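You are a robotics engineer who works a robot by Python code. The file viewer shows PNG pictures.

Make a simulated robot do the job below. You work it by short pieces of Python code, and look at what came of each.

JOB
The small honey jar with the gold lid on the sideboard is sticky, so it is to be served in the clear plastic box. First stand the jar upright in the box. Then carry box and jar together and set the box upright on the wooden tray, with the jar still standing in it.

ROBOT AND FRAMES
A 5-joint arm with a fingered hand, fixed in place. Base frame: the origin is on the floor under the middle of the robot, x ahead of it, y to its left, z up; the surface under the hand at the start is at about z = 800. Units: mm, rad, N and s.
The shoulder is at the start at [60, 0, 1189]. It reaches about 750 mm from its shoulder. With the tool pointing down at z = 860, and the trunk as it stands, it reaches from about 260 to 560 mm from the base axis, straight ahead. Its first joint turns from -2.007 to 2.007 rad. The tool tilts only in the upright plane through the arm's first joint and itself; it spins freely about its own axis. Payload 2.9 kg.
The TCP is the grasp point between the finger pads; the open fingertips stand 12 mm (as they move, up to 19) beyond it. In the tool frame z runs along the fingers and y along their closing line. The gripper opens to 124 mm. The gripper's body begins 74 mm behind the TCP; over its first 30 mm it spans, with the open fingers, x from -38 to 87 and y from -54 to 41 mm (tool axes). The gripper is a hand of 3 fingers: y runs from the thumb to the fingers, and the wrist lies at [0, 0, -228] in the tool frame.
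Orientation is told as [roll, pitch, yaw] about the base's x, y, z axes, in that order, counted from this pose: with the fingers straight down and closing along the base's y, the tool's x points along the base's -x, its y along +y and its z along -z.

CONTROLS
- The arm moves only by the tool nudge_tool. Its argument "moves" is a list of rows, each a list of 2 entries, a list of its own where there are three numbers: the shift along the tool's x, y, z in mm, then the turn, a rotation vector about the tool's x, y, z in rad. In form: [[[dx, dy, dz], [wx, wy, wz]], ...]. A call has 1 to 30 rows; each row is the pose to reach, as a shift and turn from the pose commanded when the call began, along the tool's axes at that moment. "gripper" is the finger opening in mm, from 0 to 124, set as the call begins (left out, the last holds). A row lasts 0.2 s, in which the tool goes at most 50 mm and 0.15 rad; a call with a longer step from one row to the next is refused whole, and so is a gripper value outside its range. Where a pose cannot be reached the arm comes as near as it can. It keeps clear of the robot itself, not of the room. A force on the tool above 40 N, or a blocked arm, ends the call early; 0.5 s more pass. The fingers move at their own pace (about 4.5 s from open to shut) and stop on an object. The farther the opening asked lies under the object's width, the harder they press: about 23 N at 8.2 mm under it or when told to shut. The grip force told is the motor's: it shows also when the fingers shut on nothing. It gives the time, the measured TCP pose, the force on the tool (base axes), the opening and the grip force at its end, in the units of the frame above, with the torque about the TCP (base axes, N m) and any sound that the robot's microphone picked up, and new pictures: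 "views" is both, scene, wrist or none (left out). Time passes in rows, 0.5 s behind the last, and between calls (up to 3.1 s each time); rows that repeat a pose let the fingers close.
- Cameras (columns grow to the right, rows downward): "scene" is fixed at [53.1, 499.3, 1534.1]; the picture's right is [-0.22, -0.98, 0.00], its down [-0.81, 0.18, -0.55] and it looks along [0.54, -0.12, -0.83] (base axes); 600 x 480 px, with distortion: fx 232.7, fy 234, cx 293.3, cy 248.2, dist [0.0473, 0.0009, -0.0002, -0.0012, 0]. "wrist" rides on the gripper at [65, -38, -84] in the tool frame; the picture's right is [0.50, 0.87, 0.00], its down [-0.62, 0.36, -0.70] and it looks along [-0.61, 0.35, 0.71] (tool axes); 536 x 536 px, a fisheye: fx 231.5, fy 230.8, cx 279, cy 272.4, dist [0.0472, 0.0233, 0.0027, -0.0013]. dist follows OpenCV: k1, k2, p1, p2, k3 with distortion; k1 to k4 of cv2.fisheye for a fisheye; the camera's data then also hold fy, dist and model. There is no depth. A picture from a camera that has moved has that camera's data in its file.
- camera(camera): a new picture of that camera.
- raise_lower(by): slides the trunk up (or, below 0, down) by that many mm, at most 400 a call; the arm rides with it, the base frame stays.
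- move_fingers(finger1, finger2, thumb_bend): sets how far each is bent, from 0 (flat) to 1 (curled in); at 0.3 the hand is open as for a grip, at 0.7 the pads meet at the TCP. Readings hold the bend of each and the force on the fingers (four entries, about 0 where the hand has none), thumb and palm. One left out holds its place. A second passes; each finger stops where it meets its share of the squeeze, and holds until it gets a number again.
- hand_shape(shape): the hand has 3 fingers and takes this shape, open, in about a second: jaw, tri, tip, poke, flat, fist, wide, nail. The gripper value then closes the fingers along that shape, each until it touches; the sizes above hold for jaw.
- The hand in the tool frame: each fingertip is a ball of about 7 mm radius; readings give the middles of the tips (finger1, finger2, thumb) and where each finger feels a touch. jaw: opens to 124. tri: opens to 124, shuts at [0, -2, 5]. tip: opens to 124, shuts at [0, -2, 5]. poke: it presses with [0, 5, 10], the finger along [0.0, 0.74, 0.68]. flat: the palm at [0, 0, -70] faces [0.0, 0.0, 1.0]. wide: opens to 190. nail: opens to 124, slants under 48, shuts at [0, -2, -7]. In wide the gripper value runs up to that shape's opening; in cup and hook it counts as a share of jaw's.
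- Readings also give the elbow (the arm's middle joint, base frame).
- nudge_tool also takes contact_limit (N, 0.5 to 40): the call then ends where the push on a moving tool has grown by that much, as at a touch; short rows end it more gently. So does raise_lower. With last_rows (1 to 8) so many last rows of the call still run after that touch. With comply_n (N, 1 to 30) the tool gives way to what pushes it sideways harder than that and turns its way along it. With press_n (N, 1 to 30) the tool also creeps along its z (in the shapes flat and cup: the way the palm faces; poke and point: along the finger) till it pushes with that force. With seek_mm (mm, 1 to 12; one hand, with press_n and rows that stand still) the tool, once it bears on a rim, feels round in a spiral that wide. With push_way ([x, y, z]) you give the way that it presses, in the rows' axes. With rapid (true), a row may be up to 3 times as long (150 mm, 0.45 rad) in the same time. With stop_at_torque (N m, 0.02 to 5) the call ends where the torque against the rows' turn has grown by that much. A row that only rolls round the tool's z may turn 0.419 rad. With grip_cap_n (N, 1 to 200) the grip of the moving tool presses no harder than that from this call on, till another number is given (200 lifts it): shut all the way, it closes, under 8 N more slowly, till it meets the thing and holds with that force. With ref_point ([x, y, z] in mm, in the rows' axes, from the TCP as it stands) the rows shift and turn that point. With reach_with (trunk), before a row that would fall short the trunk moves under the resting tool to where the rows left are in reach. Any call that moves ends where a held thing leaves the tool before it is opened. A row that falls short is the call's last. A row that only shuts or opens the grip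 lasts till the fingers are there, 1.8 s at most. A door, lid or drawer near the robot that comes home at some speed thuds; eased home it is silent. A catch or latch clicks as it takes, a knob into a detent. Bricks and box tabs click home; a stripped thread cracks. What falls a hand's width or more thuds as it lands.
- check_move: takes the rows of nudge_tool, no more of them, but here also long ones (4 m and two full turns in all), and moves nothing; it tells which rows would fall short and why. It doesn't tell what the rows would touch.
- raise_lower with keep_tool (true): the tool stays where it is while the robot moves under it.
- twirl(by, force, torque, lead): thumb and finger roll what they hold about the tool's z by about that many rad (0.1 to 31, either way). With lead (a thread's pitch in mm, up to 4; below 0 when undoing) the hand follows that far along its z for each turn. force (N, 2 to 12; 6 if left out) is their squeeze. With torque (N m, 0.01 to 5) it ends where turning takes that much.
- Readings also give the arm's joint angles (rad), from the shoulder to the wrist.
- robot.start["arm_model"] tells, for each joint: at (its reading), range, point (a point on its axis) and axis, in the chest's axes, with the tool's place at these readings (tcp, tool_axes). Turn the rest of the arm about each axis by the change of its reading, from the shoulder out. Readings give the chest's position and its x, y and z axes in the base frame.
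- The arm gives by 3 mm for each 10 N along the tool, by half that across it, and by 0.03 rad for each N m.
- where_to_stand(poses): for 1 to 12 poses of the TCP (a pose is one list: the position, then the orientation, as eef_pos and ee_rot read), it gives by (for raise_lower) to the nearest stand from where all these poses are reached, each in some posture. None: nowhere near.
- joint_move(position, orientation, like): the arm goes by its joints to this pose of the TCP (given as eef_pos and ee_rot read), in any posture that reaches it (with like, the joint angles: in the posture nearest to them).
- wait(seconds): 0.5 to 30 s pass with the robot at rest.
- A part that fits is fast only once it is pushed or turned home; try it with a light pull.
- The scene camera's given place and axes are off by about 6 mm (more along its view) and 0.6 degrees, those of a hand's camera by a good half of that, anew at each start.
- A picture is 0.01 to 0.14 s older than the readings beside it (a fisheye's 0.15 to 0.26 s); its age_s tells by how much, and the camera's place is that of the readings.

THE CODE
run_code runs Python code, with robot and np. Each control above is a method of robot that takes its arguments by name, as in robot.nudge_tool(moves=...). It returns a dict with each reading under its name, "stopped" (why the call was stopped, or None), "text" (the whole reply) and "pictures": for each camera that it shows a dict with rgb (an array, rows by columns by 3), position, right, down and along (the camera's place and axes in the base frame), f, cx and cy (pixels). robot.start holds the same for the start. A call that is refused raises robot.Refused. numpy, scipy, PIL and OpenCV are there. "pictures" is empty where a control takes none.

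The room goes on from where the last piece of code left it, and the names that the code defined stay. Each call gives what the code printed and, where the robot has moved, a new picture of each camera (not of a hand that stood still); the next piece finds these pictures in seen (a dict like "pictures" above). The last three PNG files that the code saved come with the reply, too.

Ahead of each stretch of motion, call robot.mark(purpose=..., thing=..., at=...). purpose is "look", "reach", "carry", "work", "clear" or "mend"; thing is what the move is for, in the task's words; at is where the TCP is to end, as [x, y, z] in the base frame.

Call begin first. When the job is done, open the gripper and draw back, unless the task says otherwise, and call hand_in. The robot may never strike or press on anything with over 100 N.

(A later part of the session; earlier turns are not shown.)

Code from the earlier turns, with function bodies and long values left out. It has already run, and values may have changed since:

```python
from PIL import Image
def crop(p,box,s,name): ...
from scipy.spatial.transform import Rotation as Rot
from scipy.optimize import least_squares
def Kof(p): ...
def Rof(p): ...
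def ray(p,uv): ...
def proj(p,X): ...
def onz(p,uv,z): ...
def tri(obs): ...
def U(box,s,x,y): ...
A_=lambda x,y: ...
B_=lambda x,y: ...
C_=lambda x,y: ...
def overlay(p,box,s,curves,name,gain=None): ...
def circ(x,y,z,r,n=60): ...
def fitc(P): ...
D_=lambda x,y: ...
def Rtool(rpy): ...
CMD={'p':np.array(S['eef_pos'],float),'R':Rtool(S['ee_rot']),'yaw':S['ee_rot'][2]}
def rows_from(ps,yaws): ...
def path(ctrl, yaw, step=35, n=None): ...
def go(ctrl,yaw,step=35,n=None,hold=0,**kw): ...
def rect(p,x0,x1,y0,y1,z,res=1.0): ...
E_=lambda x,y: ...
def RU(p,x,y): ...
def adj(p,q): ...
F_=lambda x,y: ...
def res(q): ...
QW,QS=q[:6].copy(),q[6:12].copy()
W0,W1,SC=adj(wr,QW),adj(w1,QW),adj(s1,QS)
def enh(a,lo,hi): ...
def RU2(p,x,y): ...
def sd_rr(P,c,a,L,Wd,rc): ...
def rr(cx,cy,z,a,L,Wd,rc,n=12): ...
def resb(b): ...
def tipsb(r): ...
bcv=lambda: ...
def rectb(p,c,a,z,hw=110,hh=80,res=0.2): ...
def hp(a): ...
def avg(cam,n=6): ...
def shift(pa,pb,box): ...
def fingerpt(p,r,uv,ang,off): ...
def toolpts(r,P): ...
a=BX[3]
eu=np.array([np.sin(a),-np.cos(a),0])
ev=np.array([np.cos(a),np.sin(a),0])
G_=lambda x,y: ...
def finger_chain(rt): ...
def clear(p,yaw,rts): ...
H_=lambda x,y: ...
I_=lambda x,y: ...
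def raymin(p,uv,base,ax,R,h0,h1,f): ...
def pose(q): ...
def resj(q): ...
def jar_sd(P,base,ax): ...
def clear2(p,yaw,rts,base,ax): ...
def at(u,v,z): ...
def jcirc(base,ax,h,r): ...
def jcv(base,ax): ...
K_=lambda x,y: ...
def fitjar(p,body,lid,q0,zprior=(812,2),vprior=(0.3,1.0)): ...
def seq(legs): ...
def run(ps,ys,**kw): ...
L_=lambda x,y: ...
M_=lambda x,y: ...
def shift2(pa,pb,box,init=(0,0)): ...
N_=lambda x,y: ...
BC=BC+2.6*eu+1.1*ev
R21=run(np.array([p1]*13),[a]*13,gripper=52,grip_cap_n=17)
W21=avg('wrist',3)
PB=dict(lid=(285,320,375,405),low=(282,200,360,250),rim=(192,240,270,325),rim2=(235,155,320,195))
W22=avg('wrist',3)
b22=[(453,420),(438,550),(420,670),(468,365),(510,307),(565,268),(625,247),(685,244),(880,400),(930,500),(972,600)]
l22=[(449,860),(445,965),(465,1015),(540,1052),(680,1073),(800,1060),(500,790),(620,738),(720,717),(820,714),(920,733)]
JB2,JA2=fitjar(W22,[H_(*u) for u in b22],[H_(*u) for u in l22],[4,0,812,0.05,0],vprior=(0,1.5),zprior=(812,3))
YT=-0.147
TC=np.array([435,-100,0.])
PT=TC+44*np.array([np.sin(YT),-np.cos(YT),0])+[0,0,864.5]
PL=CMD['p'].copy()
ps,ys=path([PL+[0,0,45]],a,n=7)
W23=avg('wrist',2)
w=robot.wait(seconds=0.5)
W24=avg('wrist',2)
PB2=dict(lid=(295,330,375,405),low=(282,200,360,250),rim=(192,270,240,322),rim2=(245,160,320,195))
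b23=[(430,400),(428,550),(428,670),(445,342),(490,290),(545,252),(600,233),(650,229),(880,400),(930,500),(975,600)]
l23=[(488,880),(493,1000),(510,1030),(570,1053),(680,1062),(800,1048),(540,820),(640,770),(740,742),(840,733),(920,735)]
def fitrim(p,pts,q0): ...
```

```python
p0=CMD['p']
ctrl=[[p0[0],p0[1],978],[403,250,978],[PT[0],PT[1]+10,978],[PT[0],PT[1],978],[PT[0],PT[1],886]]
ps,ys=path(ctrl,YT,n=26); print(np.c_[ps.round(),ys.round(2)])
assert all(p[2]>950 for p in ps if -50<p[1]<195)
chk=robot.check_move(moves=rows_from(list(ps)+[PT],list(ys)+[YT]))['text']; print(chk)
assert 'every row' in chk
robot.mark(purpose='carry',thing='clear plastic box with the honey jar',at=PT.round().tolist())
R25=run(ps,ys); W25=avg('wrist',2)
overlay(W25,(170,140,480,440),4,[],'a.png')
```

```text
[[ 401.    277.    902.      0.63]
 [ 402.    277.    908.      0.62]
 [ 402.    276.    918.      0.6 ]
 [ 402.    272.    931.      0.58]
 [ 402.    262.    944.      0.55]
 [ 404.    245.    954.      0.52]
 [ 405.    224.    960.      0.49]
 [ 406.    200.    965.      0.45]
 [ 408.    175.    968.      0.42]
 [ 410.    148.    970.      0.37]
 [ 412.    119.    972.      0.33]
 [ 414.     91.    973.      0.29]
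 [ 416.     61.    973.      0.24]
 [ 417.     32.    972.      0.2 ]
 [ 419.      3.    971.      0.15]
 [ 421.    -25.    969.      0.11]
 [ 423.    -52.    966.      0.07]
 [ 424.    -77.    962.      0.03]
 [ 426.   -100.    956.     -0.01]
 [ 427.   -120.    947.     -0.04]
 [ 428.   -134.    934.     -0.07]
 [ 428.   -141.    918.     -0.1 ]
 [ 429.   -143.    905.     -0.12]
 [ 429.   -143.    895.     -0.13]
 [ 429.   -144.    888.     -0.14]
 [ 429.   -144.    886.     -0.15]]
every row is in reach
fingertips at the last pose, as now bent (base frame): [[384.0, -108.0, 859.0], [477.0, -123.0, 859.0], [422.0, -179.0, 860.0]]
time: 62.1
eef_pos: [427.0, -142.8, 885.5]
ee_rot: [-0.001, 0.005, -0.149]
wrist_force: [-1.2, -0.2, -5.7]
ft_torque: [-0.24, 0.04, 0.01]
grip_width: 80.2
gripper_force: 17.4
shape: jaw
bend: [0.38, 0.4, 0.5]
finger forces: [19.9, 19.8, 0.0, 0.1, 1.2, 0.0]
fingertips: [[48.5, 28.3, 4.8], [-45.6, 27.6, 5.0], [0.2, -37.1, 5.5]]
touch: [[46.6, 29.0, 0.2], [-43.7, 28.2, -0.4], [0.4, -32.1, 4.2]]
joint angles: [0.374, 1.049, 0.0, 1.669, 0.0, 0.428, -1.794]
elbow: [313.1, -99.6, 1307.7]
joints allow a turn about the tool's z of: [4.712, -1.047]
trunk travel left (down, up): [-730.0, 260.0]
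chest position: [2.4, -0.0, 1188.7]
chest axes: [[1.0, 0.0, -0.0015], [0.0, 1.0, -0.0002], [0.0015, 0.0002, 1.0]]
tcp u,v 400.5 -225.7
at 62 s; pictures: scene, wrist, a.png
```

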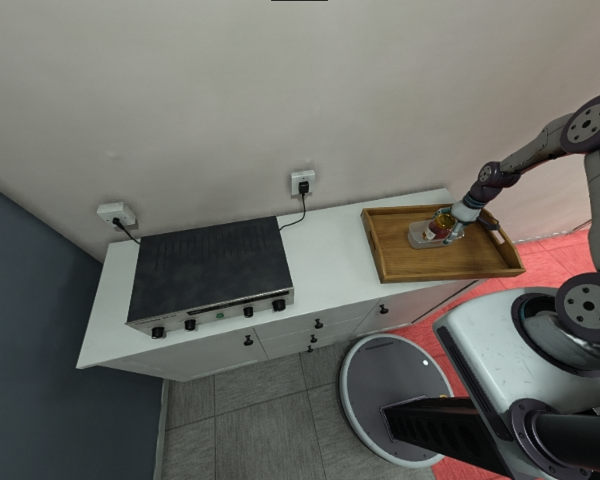

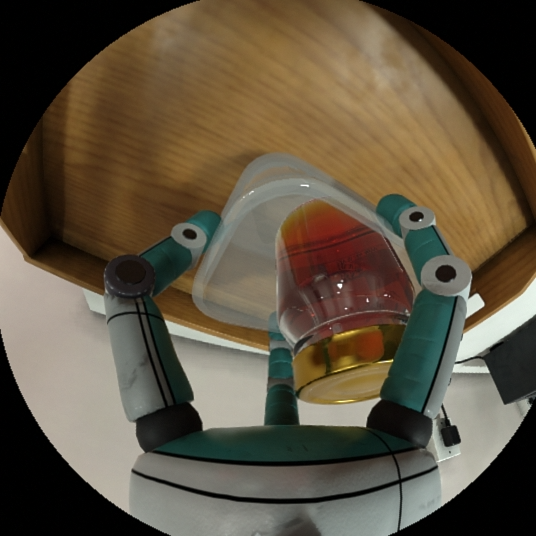

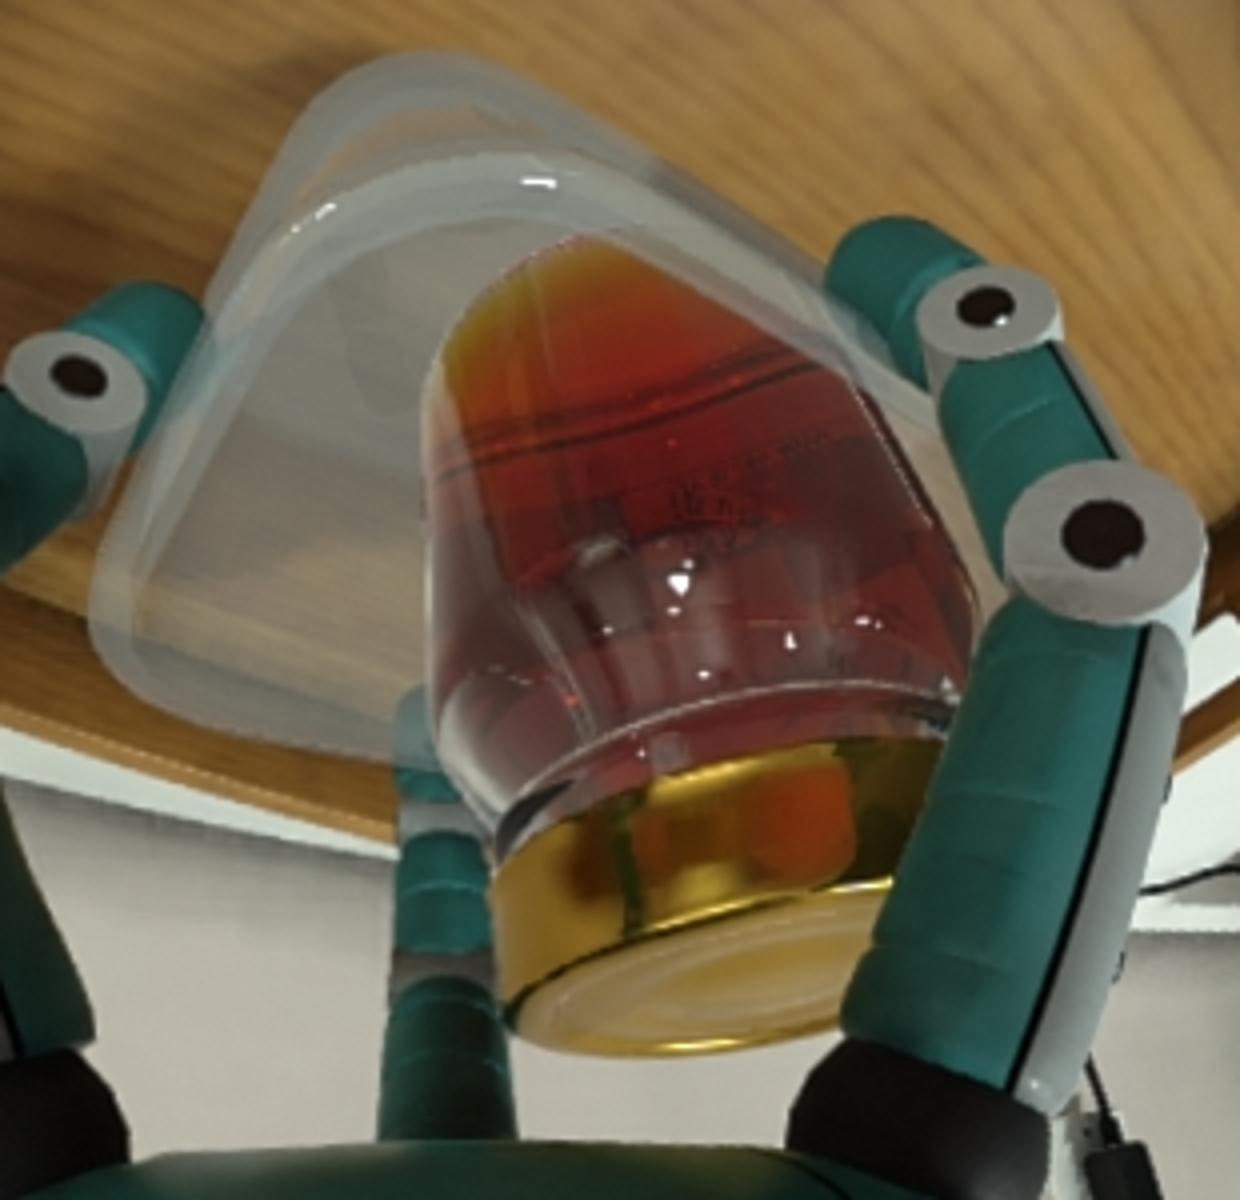

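```python
a=YT; eu=np.array([np.sin(a),-np.cos(a),0]); ev=np.array([np.cos(a),np.sin(a),0])
pe=PT+5*eu; pe[2]=864
ps,ys=path([[PT[0],PT[1],873],pe],YT,n=8)
R26=run(ps,ys,contact_limit=11); W26=avg('wrist',2)
BC=np.array([*R26['eef_pos'][:2],0])-45*eu
overlay(W26,(170,140,480,440),4,[(rr(BC[0],BC[1],869.5,a,161,90.5,24),'red')],'a.png')
```

```text
time: 64.2
eef_pos: [426.4, -148.9, 864.3]
ee_rot: [0.001, 0.007, -0.15]
wrist_force: [0.1, -2.1, -2.4]
ft_torque: [0.08, -0.02, 0.01]
grip_width: 81.0
gripper_force: 16.0
shape: jaw
bend: [0.39, 0.4, 0.49]
finger forces: [19.1, 18.1, 0.0, 0.0, 2.8, 0.1]
fingertips: [[46.6, 27.5, 4.2], [-45.6, 27.6, 5.0], [-0.7, -38.0, 4.4]]
touch: [[46.5, 28.8, -0.7], [-45.0, 27.8, -1.3], [-0.2, -35.6, -3.4]]
joint angles: [0.386, 1.114, 0.0, 1.63, 0.0, 0.403, -1.806]
elbow: [317.1, -106.6, 1287.3]
joints allow a turn about the tool's z of: [4.712, -1.047]
trunk travel left (down, up): [-730.0, 260.0]
chest position: [2.0, -0.3, 1188.8]
chest axes: [[1.0, 0.0, -0.0011], [0.0, 1.0, 0.0], [0.0011, 0.0, 1.0]]
tcp u,v 450.0 120.2
at 64 s; pictures: scene, wrist, a.png
```

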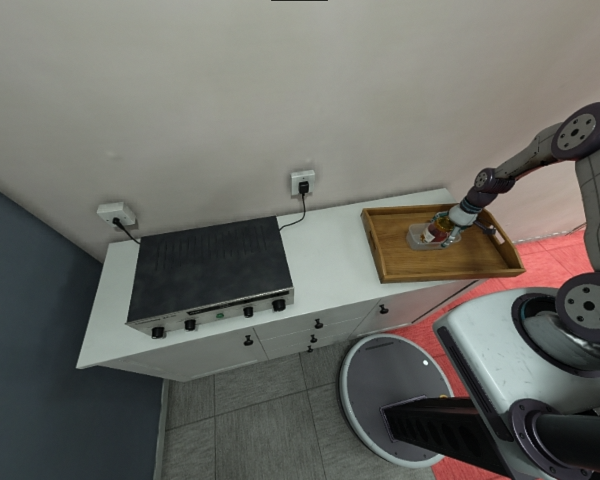

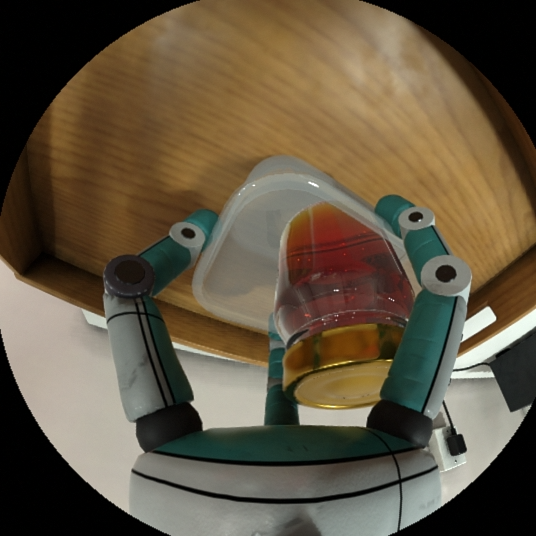

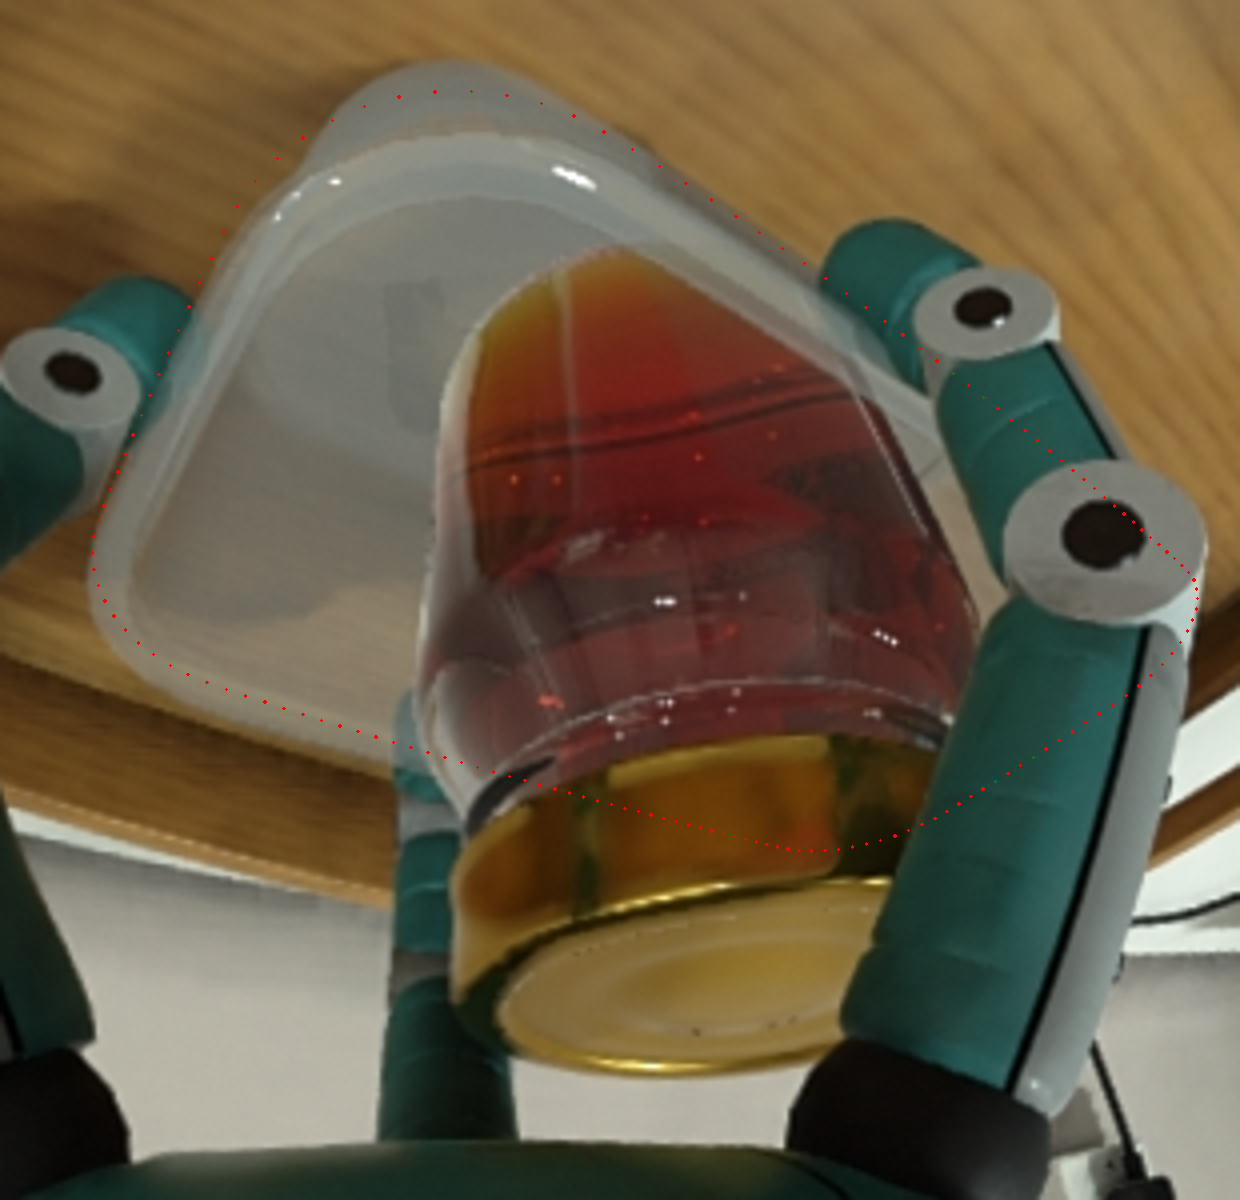

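```python
ps,ys=path([CMD['p']+[0,0,-3.5]+1.0*eu],YT,n=2)
R27=run(ps,ys,views='wrist'); W27=adj(R27['pictures']['wrist'],QW)
robot.mark(purpose='clear',thing='clear plastic box',at=CMD['p'].round().tolist())
R28=run(np.array([CMD['p']]*5),[YT]*5,gripper=124,grip_cap_n=200)
```

```text
time: 65.1
eef_pos: [426.6, -148.6, 859.8]
ee_rot: [0.001, 0.008, -0.152]
wrist_force: [0.2, -0.9, -0.9]
ft_torque: [0.09, 0.03, -0.02]
grip_width: 80.0
gripper_force: 16.9
shape: jaw
bend: [0.39, 0.41, 0.49]
finger forces: [18.3, 18.5, 0.0, 0.1, 2.5, 0.1]
fingertips: [[46.6, 27.5, 4.2], [-46.6, 25.8, 3.9], [-0.2, -39.1, 5.4]]
touch: [[46.0, 28.3, -3.1], [-45.0, 27.9, -4.1], [-0.2, -36.0, -3.0]]
joint angles: [0.389, 1.127, 0.0, 1.62, 0.0, 0.401, -1.81]
elbow: [320.3, -106.2, 1282.2]
joints allow a turn about the tool's z of: [4.712, -1.047]
trunk travel left (down, up): [-730.0, 260.0]
chest position: [2.0, 0.1, 1188.8]
chest axes: [[1.0, 0.0001, -0.0011], [-0.0001, 1.0, -0.0003], [0.0011, 0.0003, 1.0]]
tcp u,v 44.7 0.2
time: 67.2
eef_pos: [426.5, -148.2, 859.3]
ee_rot: [-0.002, 0.001, -0.144]
wrist_force: [0.4, -0.3, 0.1]
mean force: [0.13, -0.32, -0.03]
ft_torque: [-0.02, -0.01, -0.02]
grip_width: 124.0
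gripper_force: 0.1
shape: jaw
bend: [0.3, 0.3, 0.3]
finger forces: [0.0, 0.0, 0.0, 0.0, 0.0, 0.1]
fingertips: [[59.8, 34.6, 5.1], [-59.0, 33.6, 4.8], [0.3, -69.1, 5.5]]
joint angles: [0.389, 1.126, 0.0, 1.63, 0.0, 0.386, -1.817]
elbow: [317.9, -107.8, 1285.1]
joints allow a turn about the tool's z of: [4.712, -1.047]
trunk travel left (down, up): [-730.0, 260.0]
chest position: [2.3, 0.5, 1188.6]
chest axes: [[1.0, 0.0, -0.0009], [0.0, 1.0, -0.0004], [0.0009, 0.0004, 1.0]]
tcp u,v 44.3 -0.0
at 67 s; pictures: scene, wrist
```

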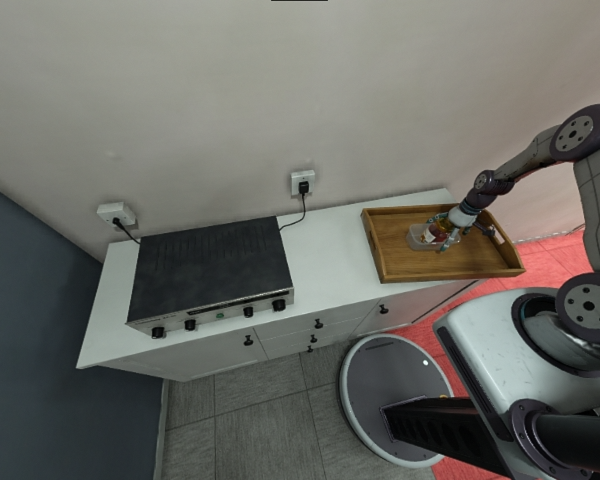

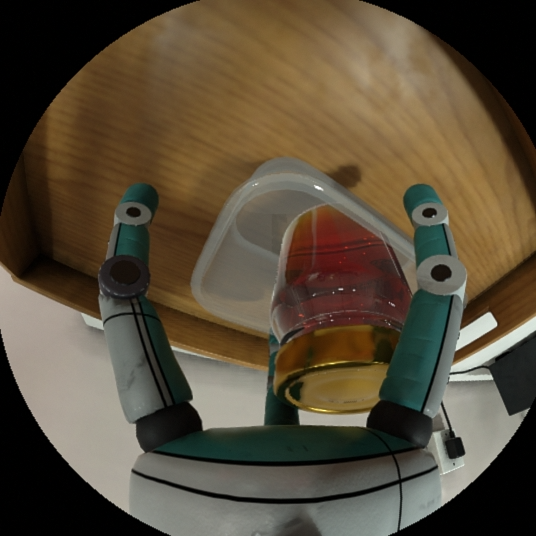

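```python
W28=avg('wrist',3); print(W28['position'])
overlay(W28,(170,140,480,440),4,[],'a.png',(20,200))
```

```text
[ 359.13451863 -178.02516581  939.05391296]
at 67 s; pictures: a.png
```

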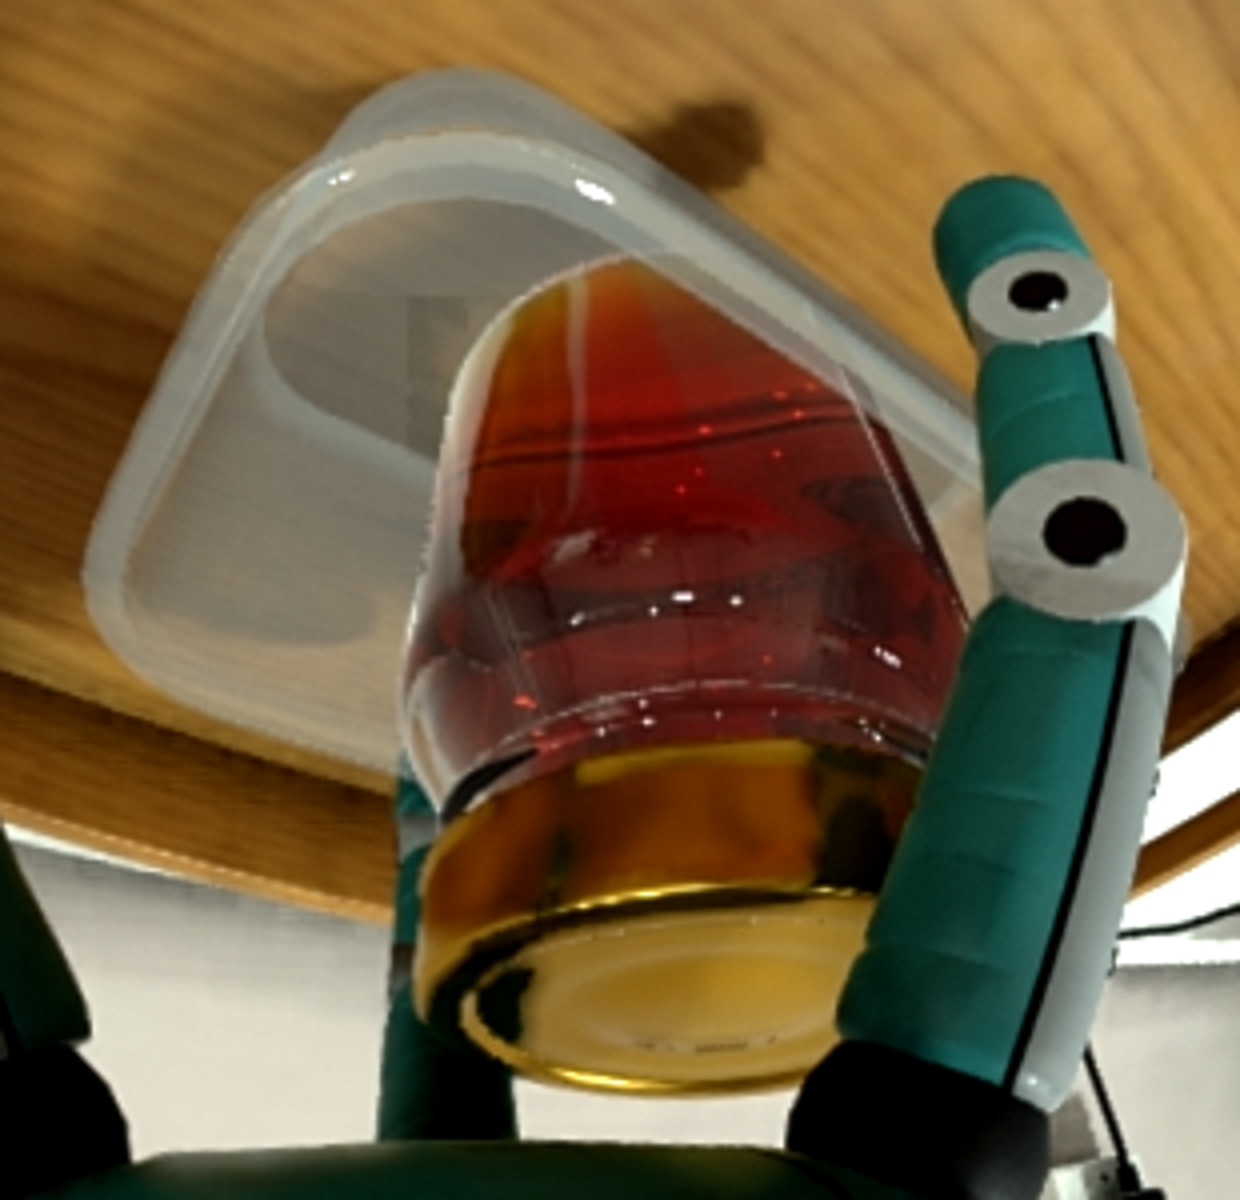

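```python
b28=[(443,425),(424,550),(402,670),(462,365),(505,308),(560,274),(615,256),(885,422),(925,520),(965,615)]
l28=[(420,885),(413,990),(432,1040),(520,1078),(660,1097),(780,1088),(470,810),(600,757),(700,741),(800,740),(900,757)]
JB3,JA3=fitjar(W28,[H_(*u) for u in b28],[H_(*u) for u in l28],[4,0,822,0.1,0],vprior=(1,1.5),zprior=(822,3))
fitrim(W28,[H_(*u) for u in [(82,580),(125,450),(215,272),(300,175),(400,135),(480,130),(580,152),(700,220),(800,292),(950,420),(112,670),(220,725),(350,765)]],[0,0,869,0,0])
print(clear2(np.array(R28['eef_pos']),a,(69,)*3,JB3,JA3), CMD['p'])
```

```text
base uvz [  4.4   1.2 819.5] lean u,v deg [7.  0.5] R 34.7 lid uvz 16.3 2.0 915.8 max res 1.4
rim uvz [  0.9   0.6 868.2] tilt about v,u [-0.5 -0.3] 2.5
([2.2, -0.9, 29.3], [5.8, 5.8, 23.6]) [ 427.67644244 -149.46074711  860.5       ]
at 67 s; pictures: none, as the robot has not moved
```

```python
off=CMD['p']-np.array(R28['eef_pos']); off=np.array([0.8,-0.8,1.0])
ps,ys=seq([([at(47,1.5,900)+off,at(35,1.5,913)+off,at(-14,1.5,912)+off],YT,9)])
# run on into the slow push without a stop
ps=np.r_[ps[:-1],[at(u,1.5,912)+off for u in (-15.5,-18.5,-21,-23.5,-25.5,-26.8)]]; ys=np.full(len(ps),YT)
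for p in ps: print(((p-off-BC)@eu).round(1),p[2].round(),clear2(p-off,YT,(69,)*3,JB3,JA3))
robot.mark(purpose='mend',thing='honey jar',at=ps[-1].round().tolist())
R29=run(ps,ys); W29=avg('wrist',3)
overlay(W29,(130,100,420,340),5,[],'a.png',(10,220))
```

```text
44.9 864.0 ([3.4, 1.2, 31.7], [5.9, 6.9, 24.8])
44.9 873.0 ([7.4, 5.5, 36.8], [7.9, 9.2, 26.5])
43.6 885.0 ([13.3, 11.9, 43.0], [16.2, 17.4, 30.0])
37.7 899.0 ([18.4, 17.3, 46.1], [28.3, 29.3, 34.8])
25.2 908.0 ([23.7, 23.3, 38.0], [37.0, 38.0, 37.2])
10.7 912.0 ([30.7, 30.5, 25.5], [40.6, 41.5, 38.8])
-2.0 913.0 ([37.8, 37.6, 13.3], [41.6, 42.5, 41.7])
-10.7 913.0 ([43.4, 43.1, 4.7], [41.7, 42.6, 44.9])
-15.5 913.0 ([46.6, 46.3, 0.1], [41.6, 42.5, 47.0])
-18.5 913.0 ([48.7, 48.5, -2.9], [41.6, 42.5, 48.6])
-21.0 913.0 ([50.5, 50.3, -5.4], [41.6, 42.5, 50.0])
-23.5 913.0 ([52.3, 52.1, -7.5], [41.7, 42.5, 51.4])
-25.5 913.0 ([53.8, 53.6, -9.1], [41.7, 42.6, 52.6])
-26.8 913.0 ([54.8, 54.5, -10.3], [41.7, 42.6, 53.4])
time: 70.3
eef_pos: [439.3, -79.4, 914.1]
ee_rot: [-0.002, 0.0, -0.142]
wrist_force: [0.3, -2.4, 1.3]
ft_torque: [-0.14, 0.04, 0.01]
grip_width: 123.4
gripper_force: 0.2
shape: jaw
bend: [0.3, 0.3, 0.3]
finger forces: [0.0, 0.0, 0.1, 0.0, 2.4, 0.1]
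fingertips: [[59.8, 34.6, 5.1], [-59.0, 33.6, 4.8], [0.3, -69.1, 5.5]]
touch: [-, -, [0.1, -63.4, -1.7]]
joint angles: [0.208, 0.951, 0.0, 1.745, 0.0, 0.445, -1.637]
elbow: [310.4, -50.0, 1331.3]
joints allow a turn about the tool's z of: [4.538, -1.222]
trunk travel left (down, up): [-730.0, 260.0]
chest position: [2.1, 0.4, 1188.6]
chest axes: [[1.0, 0.0, -0.0008], [0.0, 1.0, -0.0003], [0.0008, 0.0003, 1.0]]
tcp u,v -25.6 2.6
at 71 s; pictures: scene, wrist, a.png
```

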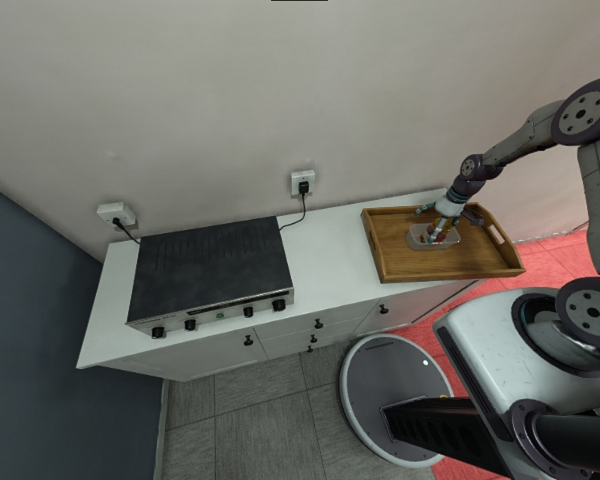

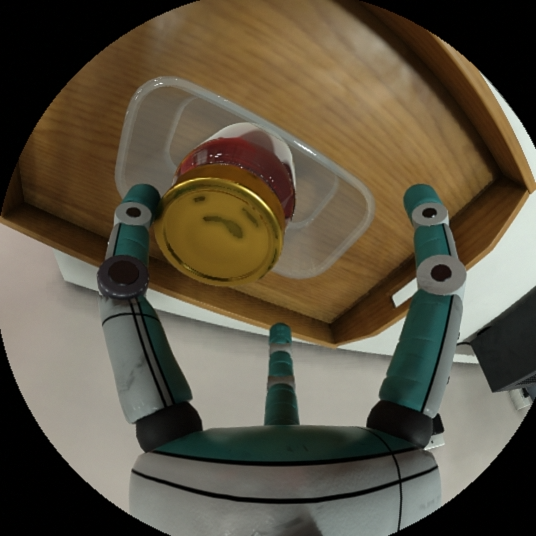

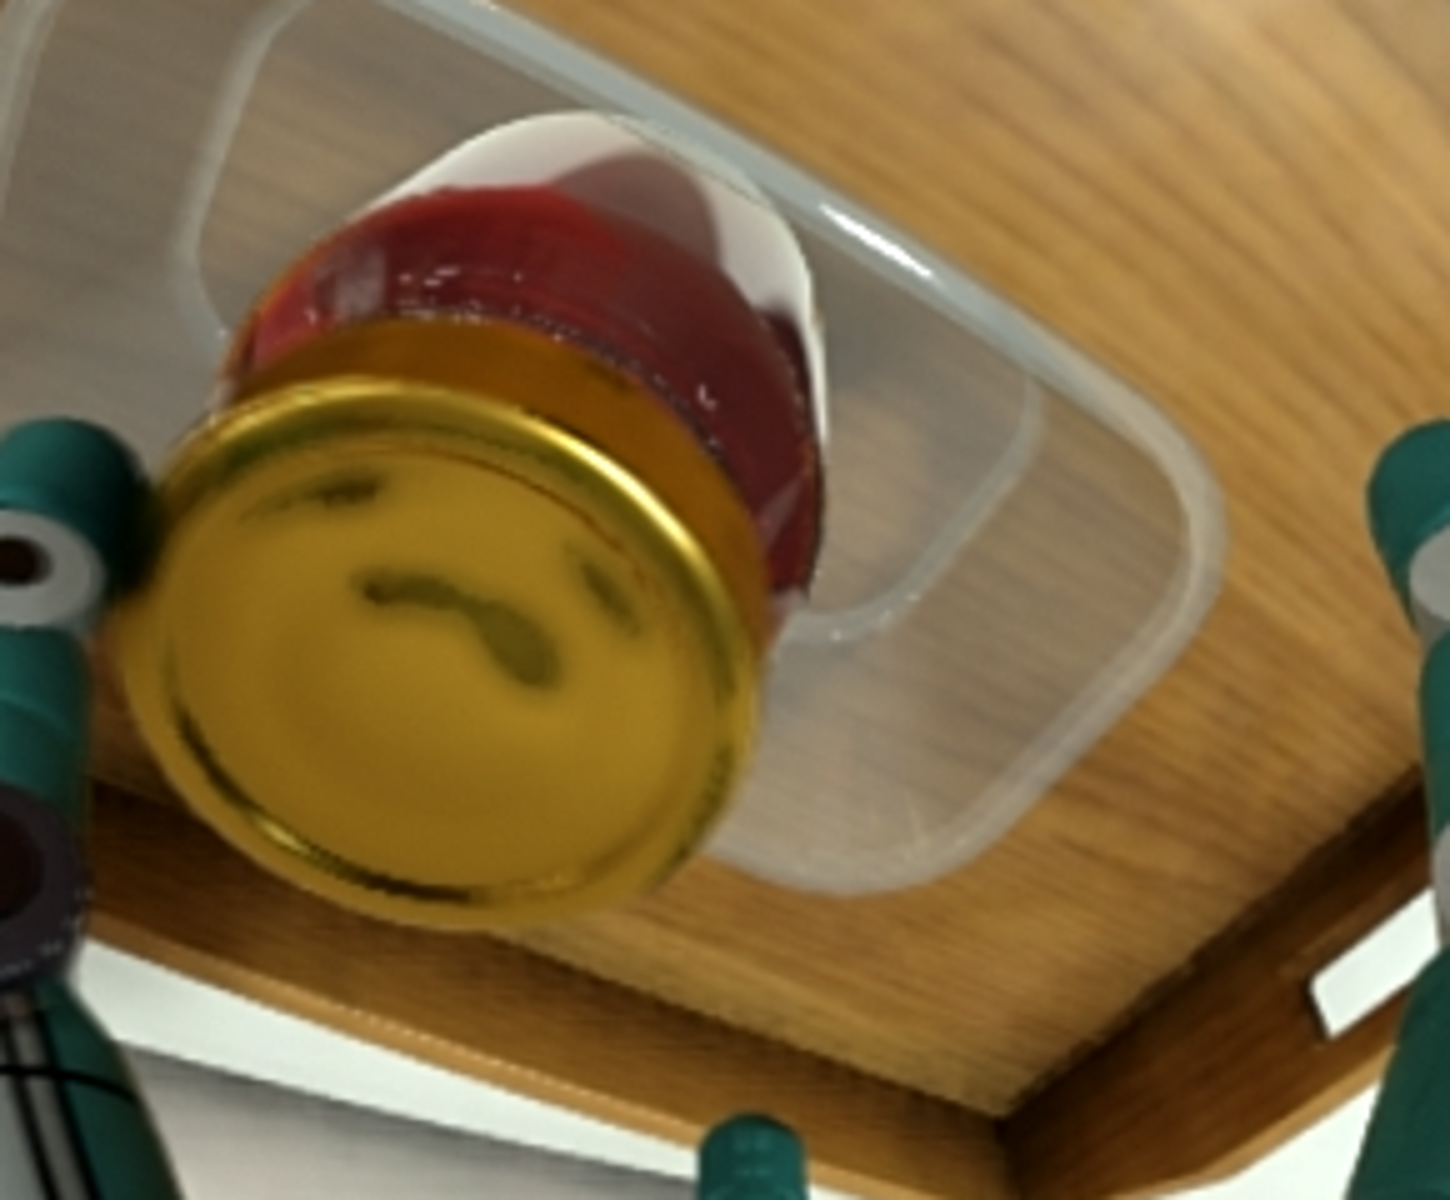

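```python
O_=lambda x,y:U((130,100),5,x,y)
b29=[(270,287),(340,222),(420,168),(490,128),(560,111),(800,250),(820,330),(829,430),(823,540)]
l29=[(120,650),(160,770),(250,865),(370,922),(480,932),(640,895),(730,795),(765,660),(762,540),(690,430),(570,345),(430,318),(310,340),(200,430)]
JB4,JA4=fitjar(W29,[O_(*u) for u in b29],[O_(*u) for u in l29],[4,1,821,0.0,0],vprior=(1,1.5),zprior=(821,3))
Image.fromarray(enh(rectb(W29,BC[:2],a,869),10,200)).save('b.png')
overlay(W29,(130,100,420,340),5,jcv(JB4,JA4),'a.png',(10,220))
```

```text
base uvz [  3.7   0.8 821.3] lean u,v deg [2.2 0.3] R 34.4 lid uvz 7.4 1.3 918.2 max res 2.2
at 71 s; pictures: b.png, a.png
```

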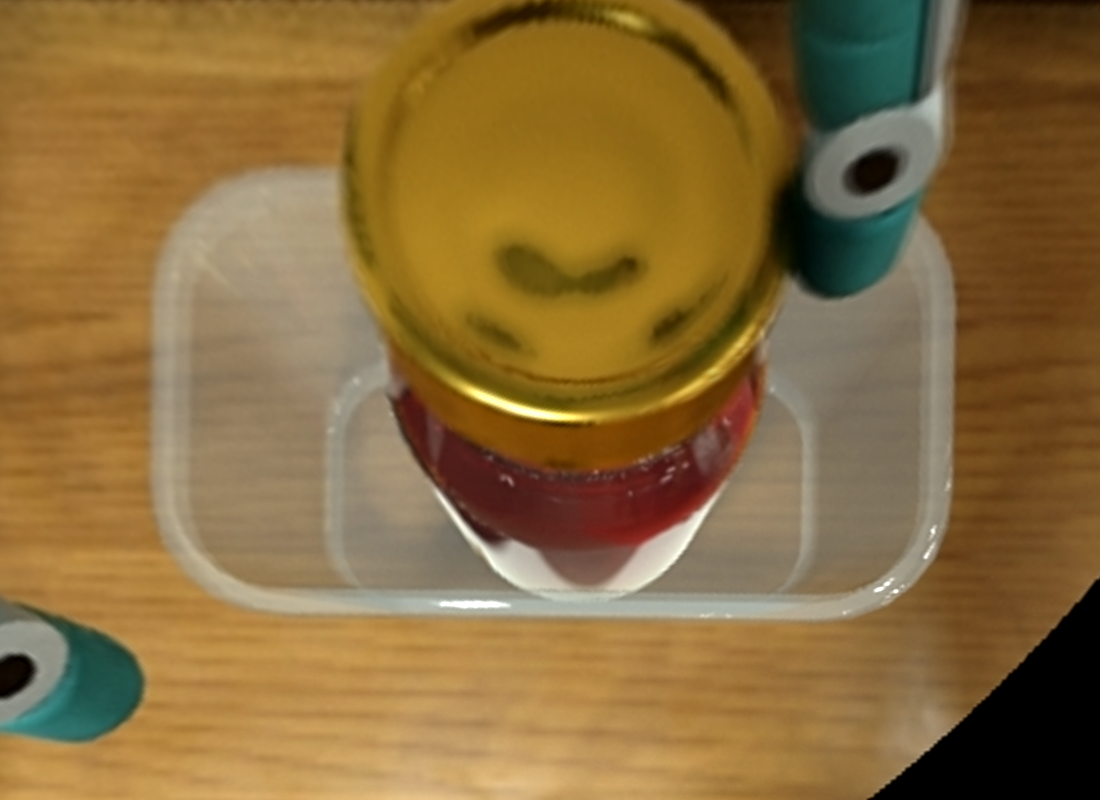

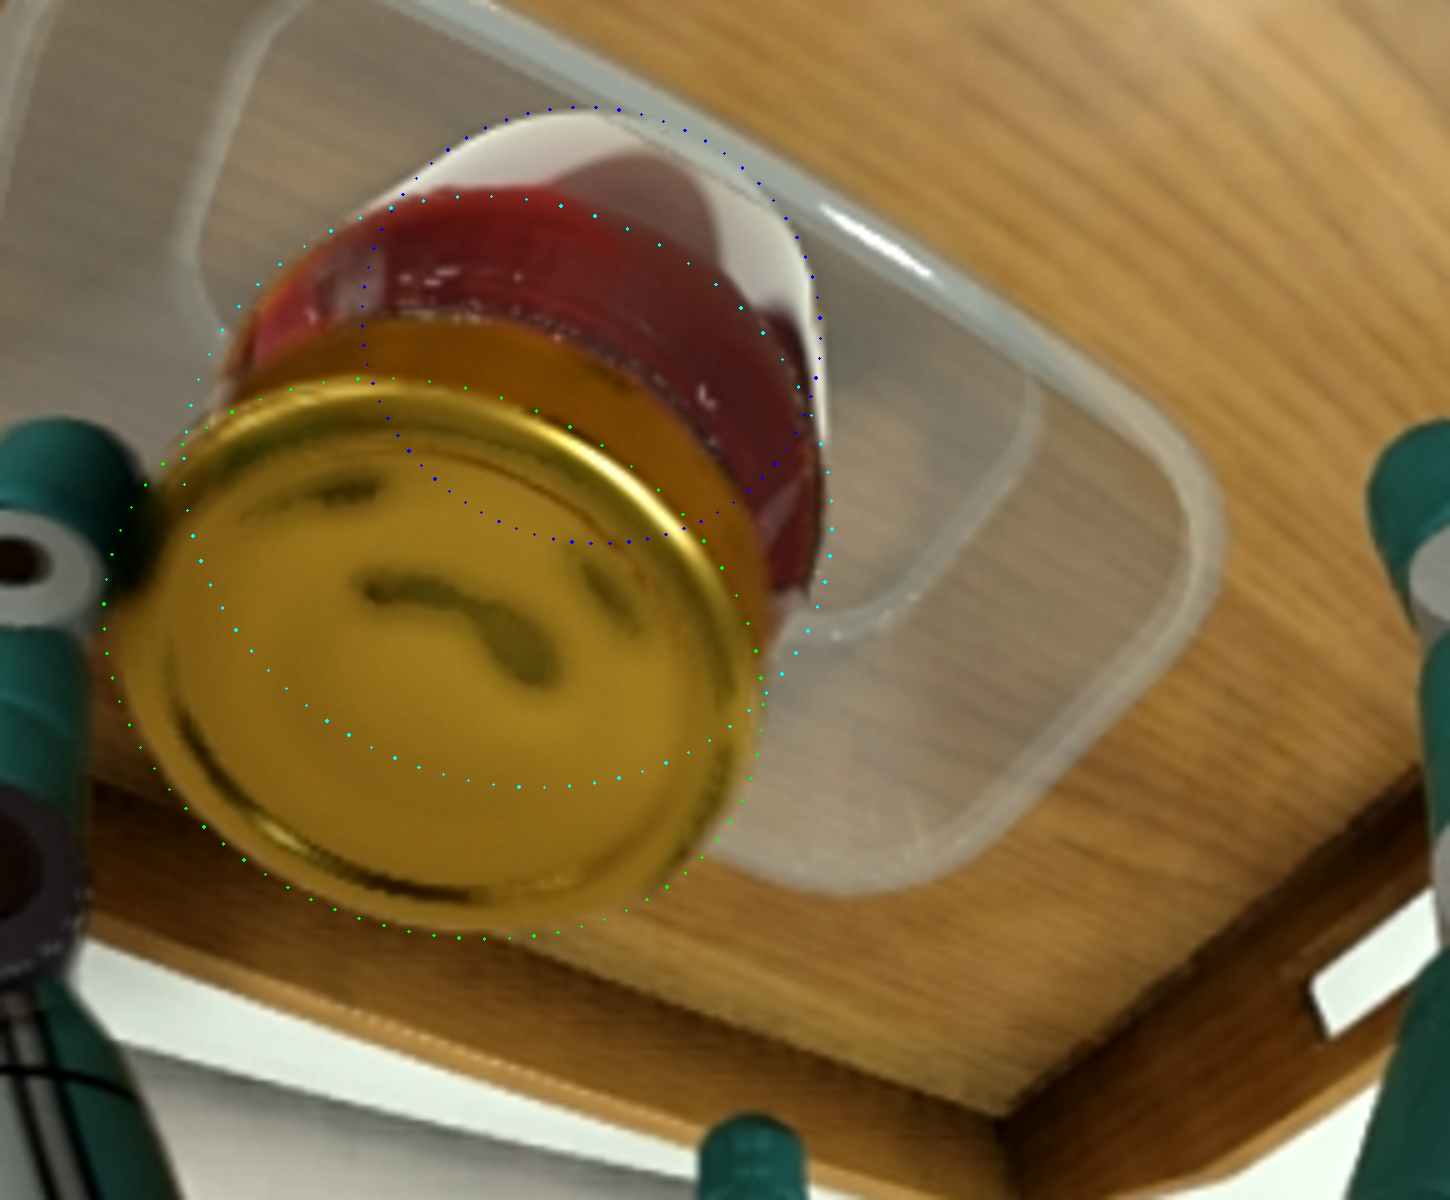

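```python
p1=CMD['p']-3.7*eu
robot.mark(purpose='mend',thing='honey jar',at=p1.round().tolist())
ps,ys=path([p1],YT,n=2); R30=run(ps,ys)
pe=p1+25*eu+[0,0,125]
robot.mark(purpose='clear',thing='clear plastic box with the honey jar',at=pe.round().tolist())
ps,ys=path([p1+18*eu+[0,0,12],p1+25*eu+[0,0,50],pe],YT,n=8); R31=run(ps,ys)
Wa=avg('wrist',1)
robot.wait(seconds=0.6); Wb=avg('wrist',2)
robot.wait(seconds=2.0); W31=avg('wrist',3); S31=avg('scene',4)
print('drift',shift2(Wb,W31,(240,140,310,215)))
overlay(W31,(195,95,365,235),8,[],'a.png',(10,220))
overlay(S31,(350,180,540,300),7,[],'b.png')
print('tray moved (px)',shift2(SC,S31,(358,203,395,290)),shift2(SC,S31,(495,250,530,285)),'amp',shift2(SC,S31,(235,270,300,320)))
```

```text
time: 71.6
eef_pos: [439.3, -75.0, 912.9]
ee_rot: [-0.002, 0.0, -0.144]
wrist_force: [0.4, -1.1, 0.2]
ft_torque: [-0.05, 0.03, 0.0]
grip_width: 123.5
gripper_force: 0.0
shape: jaw
bend: [0.3, 0.3, 0.3]
finger forces: [0.0, 0.0, 0.1, 0.0, 0.9, 0.0]
fingertips: [[59.8, 34.6, 5.1], [-59.0, 33.6, 4.8], [-0.3, -67.8, 5.0]]
touch: [-, -, [0.3, -61.5, -3.5]]
joint angles: [0.199, 0.953, 0.0, 1.744, 0.0, 0.445, -1.627]
elbow: [313.3, -51.6, 1330.1]
joints allow a turn about the tool's z of: [4.538, -1.396]
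trunk travel left (down, up): [-730.0, 260.0]
chest position: [2.2, 0.8, 1188.6]
chest axes: [[1.0, 0.0, -0.0008], [0.0, 1.0, -0.0006], [0.0008, 0.0006, 1.0]]
tcp u,v -30.0 1.9
time: 73.6
eef_pos: [435.6, -99.7, 1039.4]
ee_rot: [-0.002, 0.0, -0.144]
wrist_force: [0.3, 0.2, 0.3]
ft_torque: [-0.01, 0.01, 0.03]
grip_width: 123.2
gripper_force: 0.1
shape: jaw
bend: [0.3, 0.3, 0.31]
finger forces: [0.0, 0.1, 0.0, 0.0, 0.0, 0.0]
fingertips: [[59.8, 34.6, 5.1], [-59.0, 33.6, 4.8], [-0.7, -68.5, 5.1]]
joint angles: [0.262, 0.649, 0.0, 1.703, 0.0, 0.789, -1.691]
elbow: [254.2, -54.0, 1403.9]
joints allow a turn about the tool's z of: [4.538, -1.222]
trunk travel left (down, up): [-730.0, 260.0]
chest position: [2.0, 0.9, 1188.6]
chest axes: [[1.0, 0.0, -0.0007], [0.0, 1.0, -0.0006], [0.0007, 0.0006, 1.0]]
tcp u,v -5.0 1.9
drift ([0.02, 0.05], 1.0)
tray moved (px) ([-0.0, 0.01], 1.0) ([-0.12, -0.03], 1.0) amp ([-0.02, 0.01], 1.0)
at 76 s; pictures: scene, wrist, a.png, b.png
```

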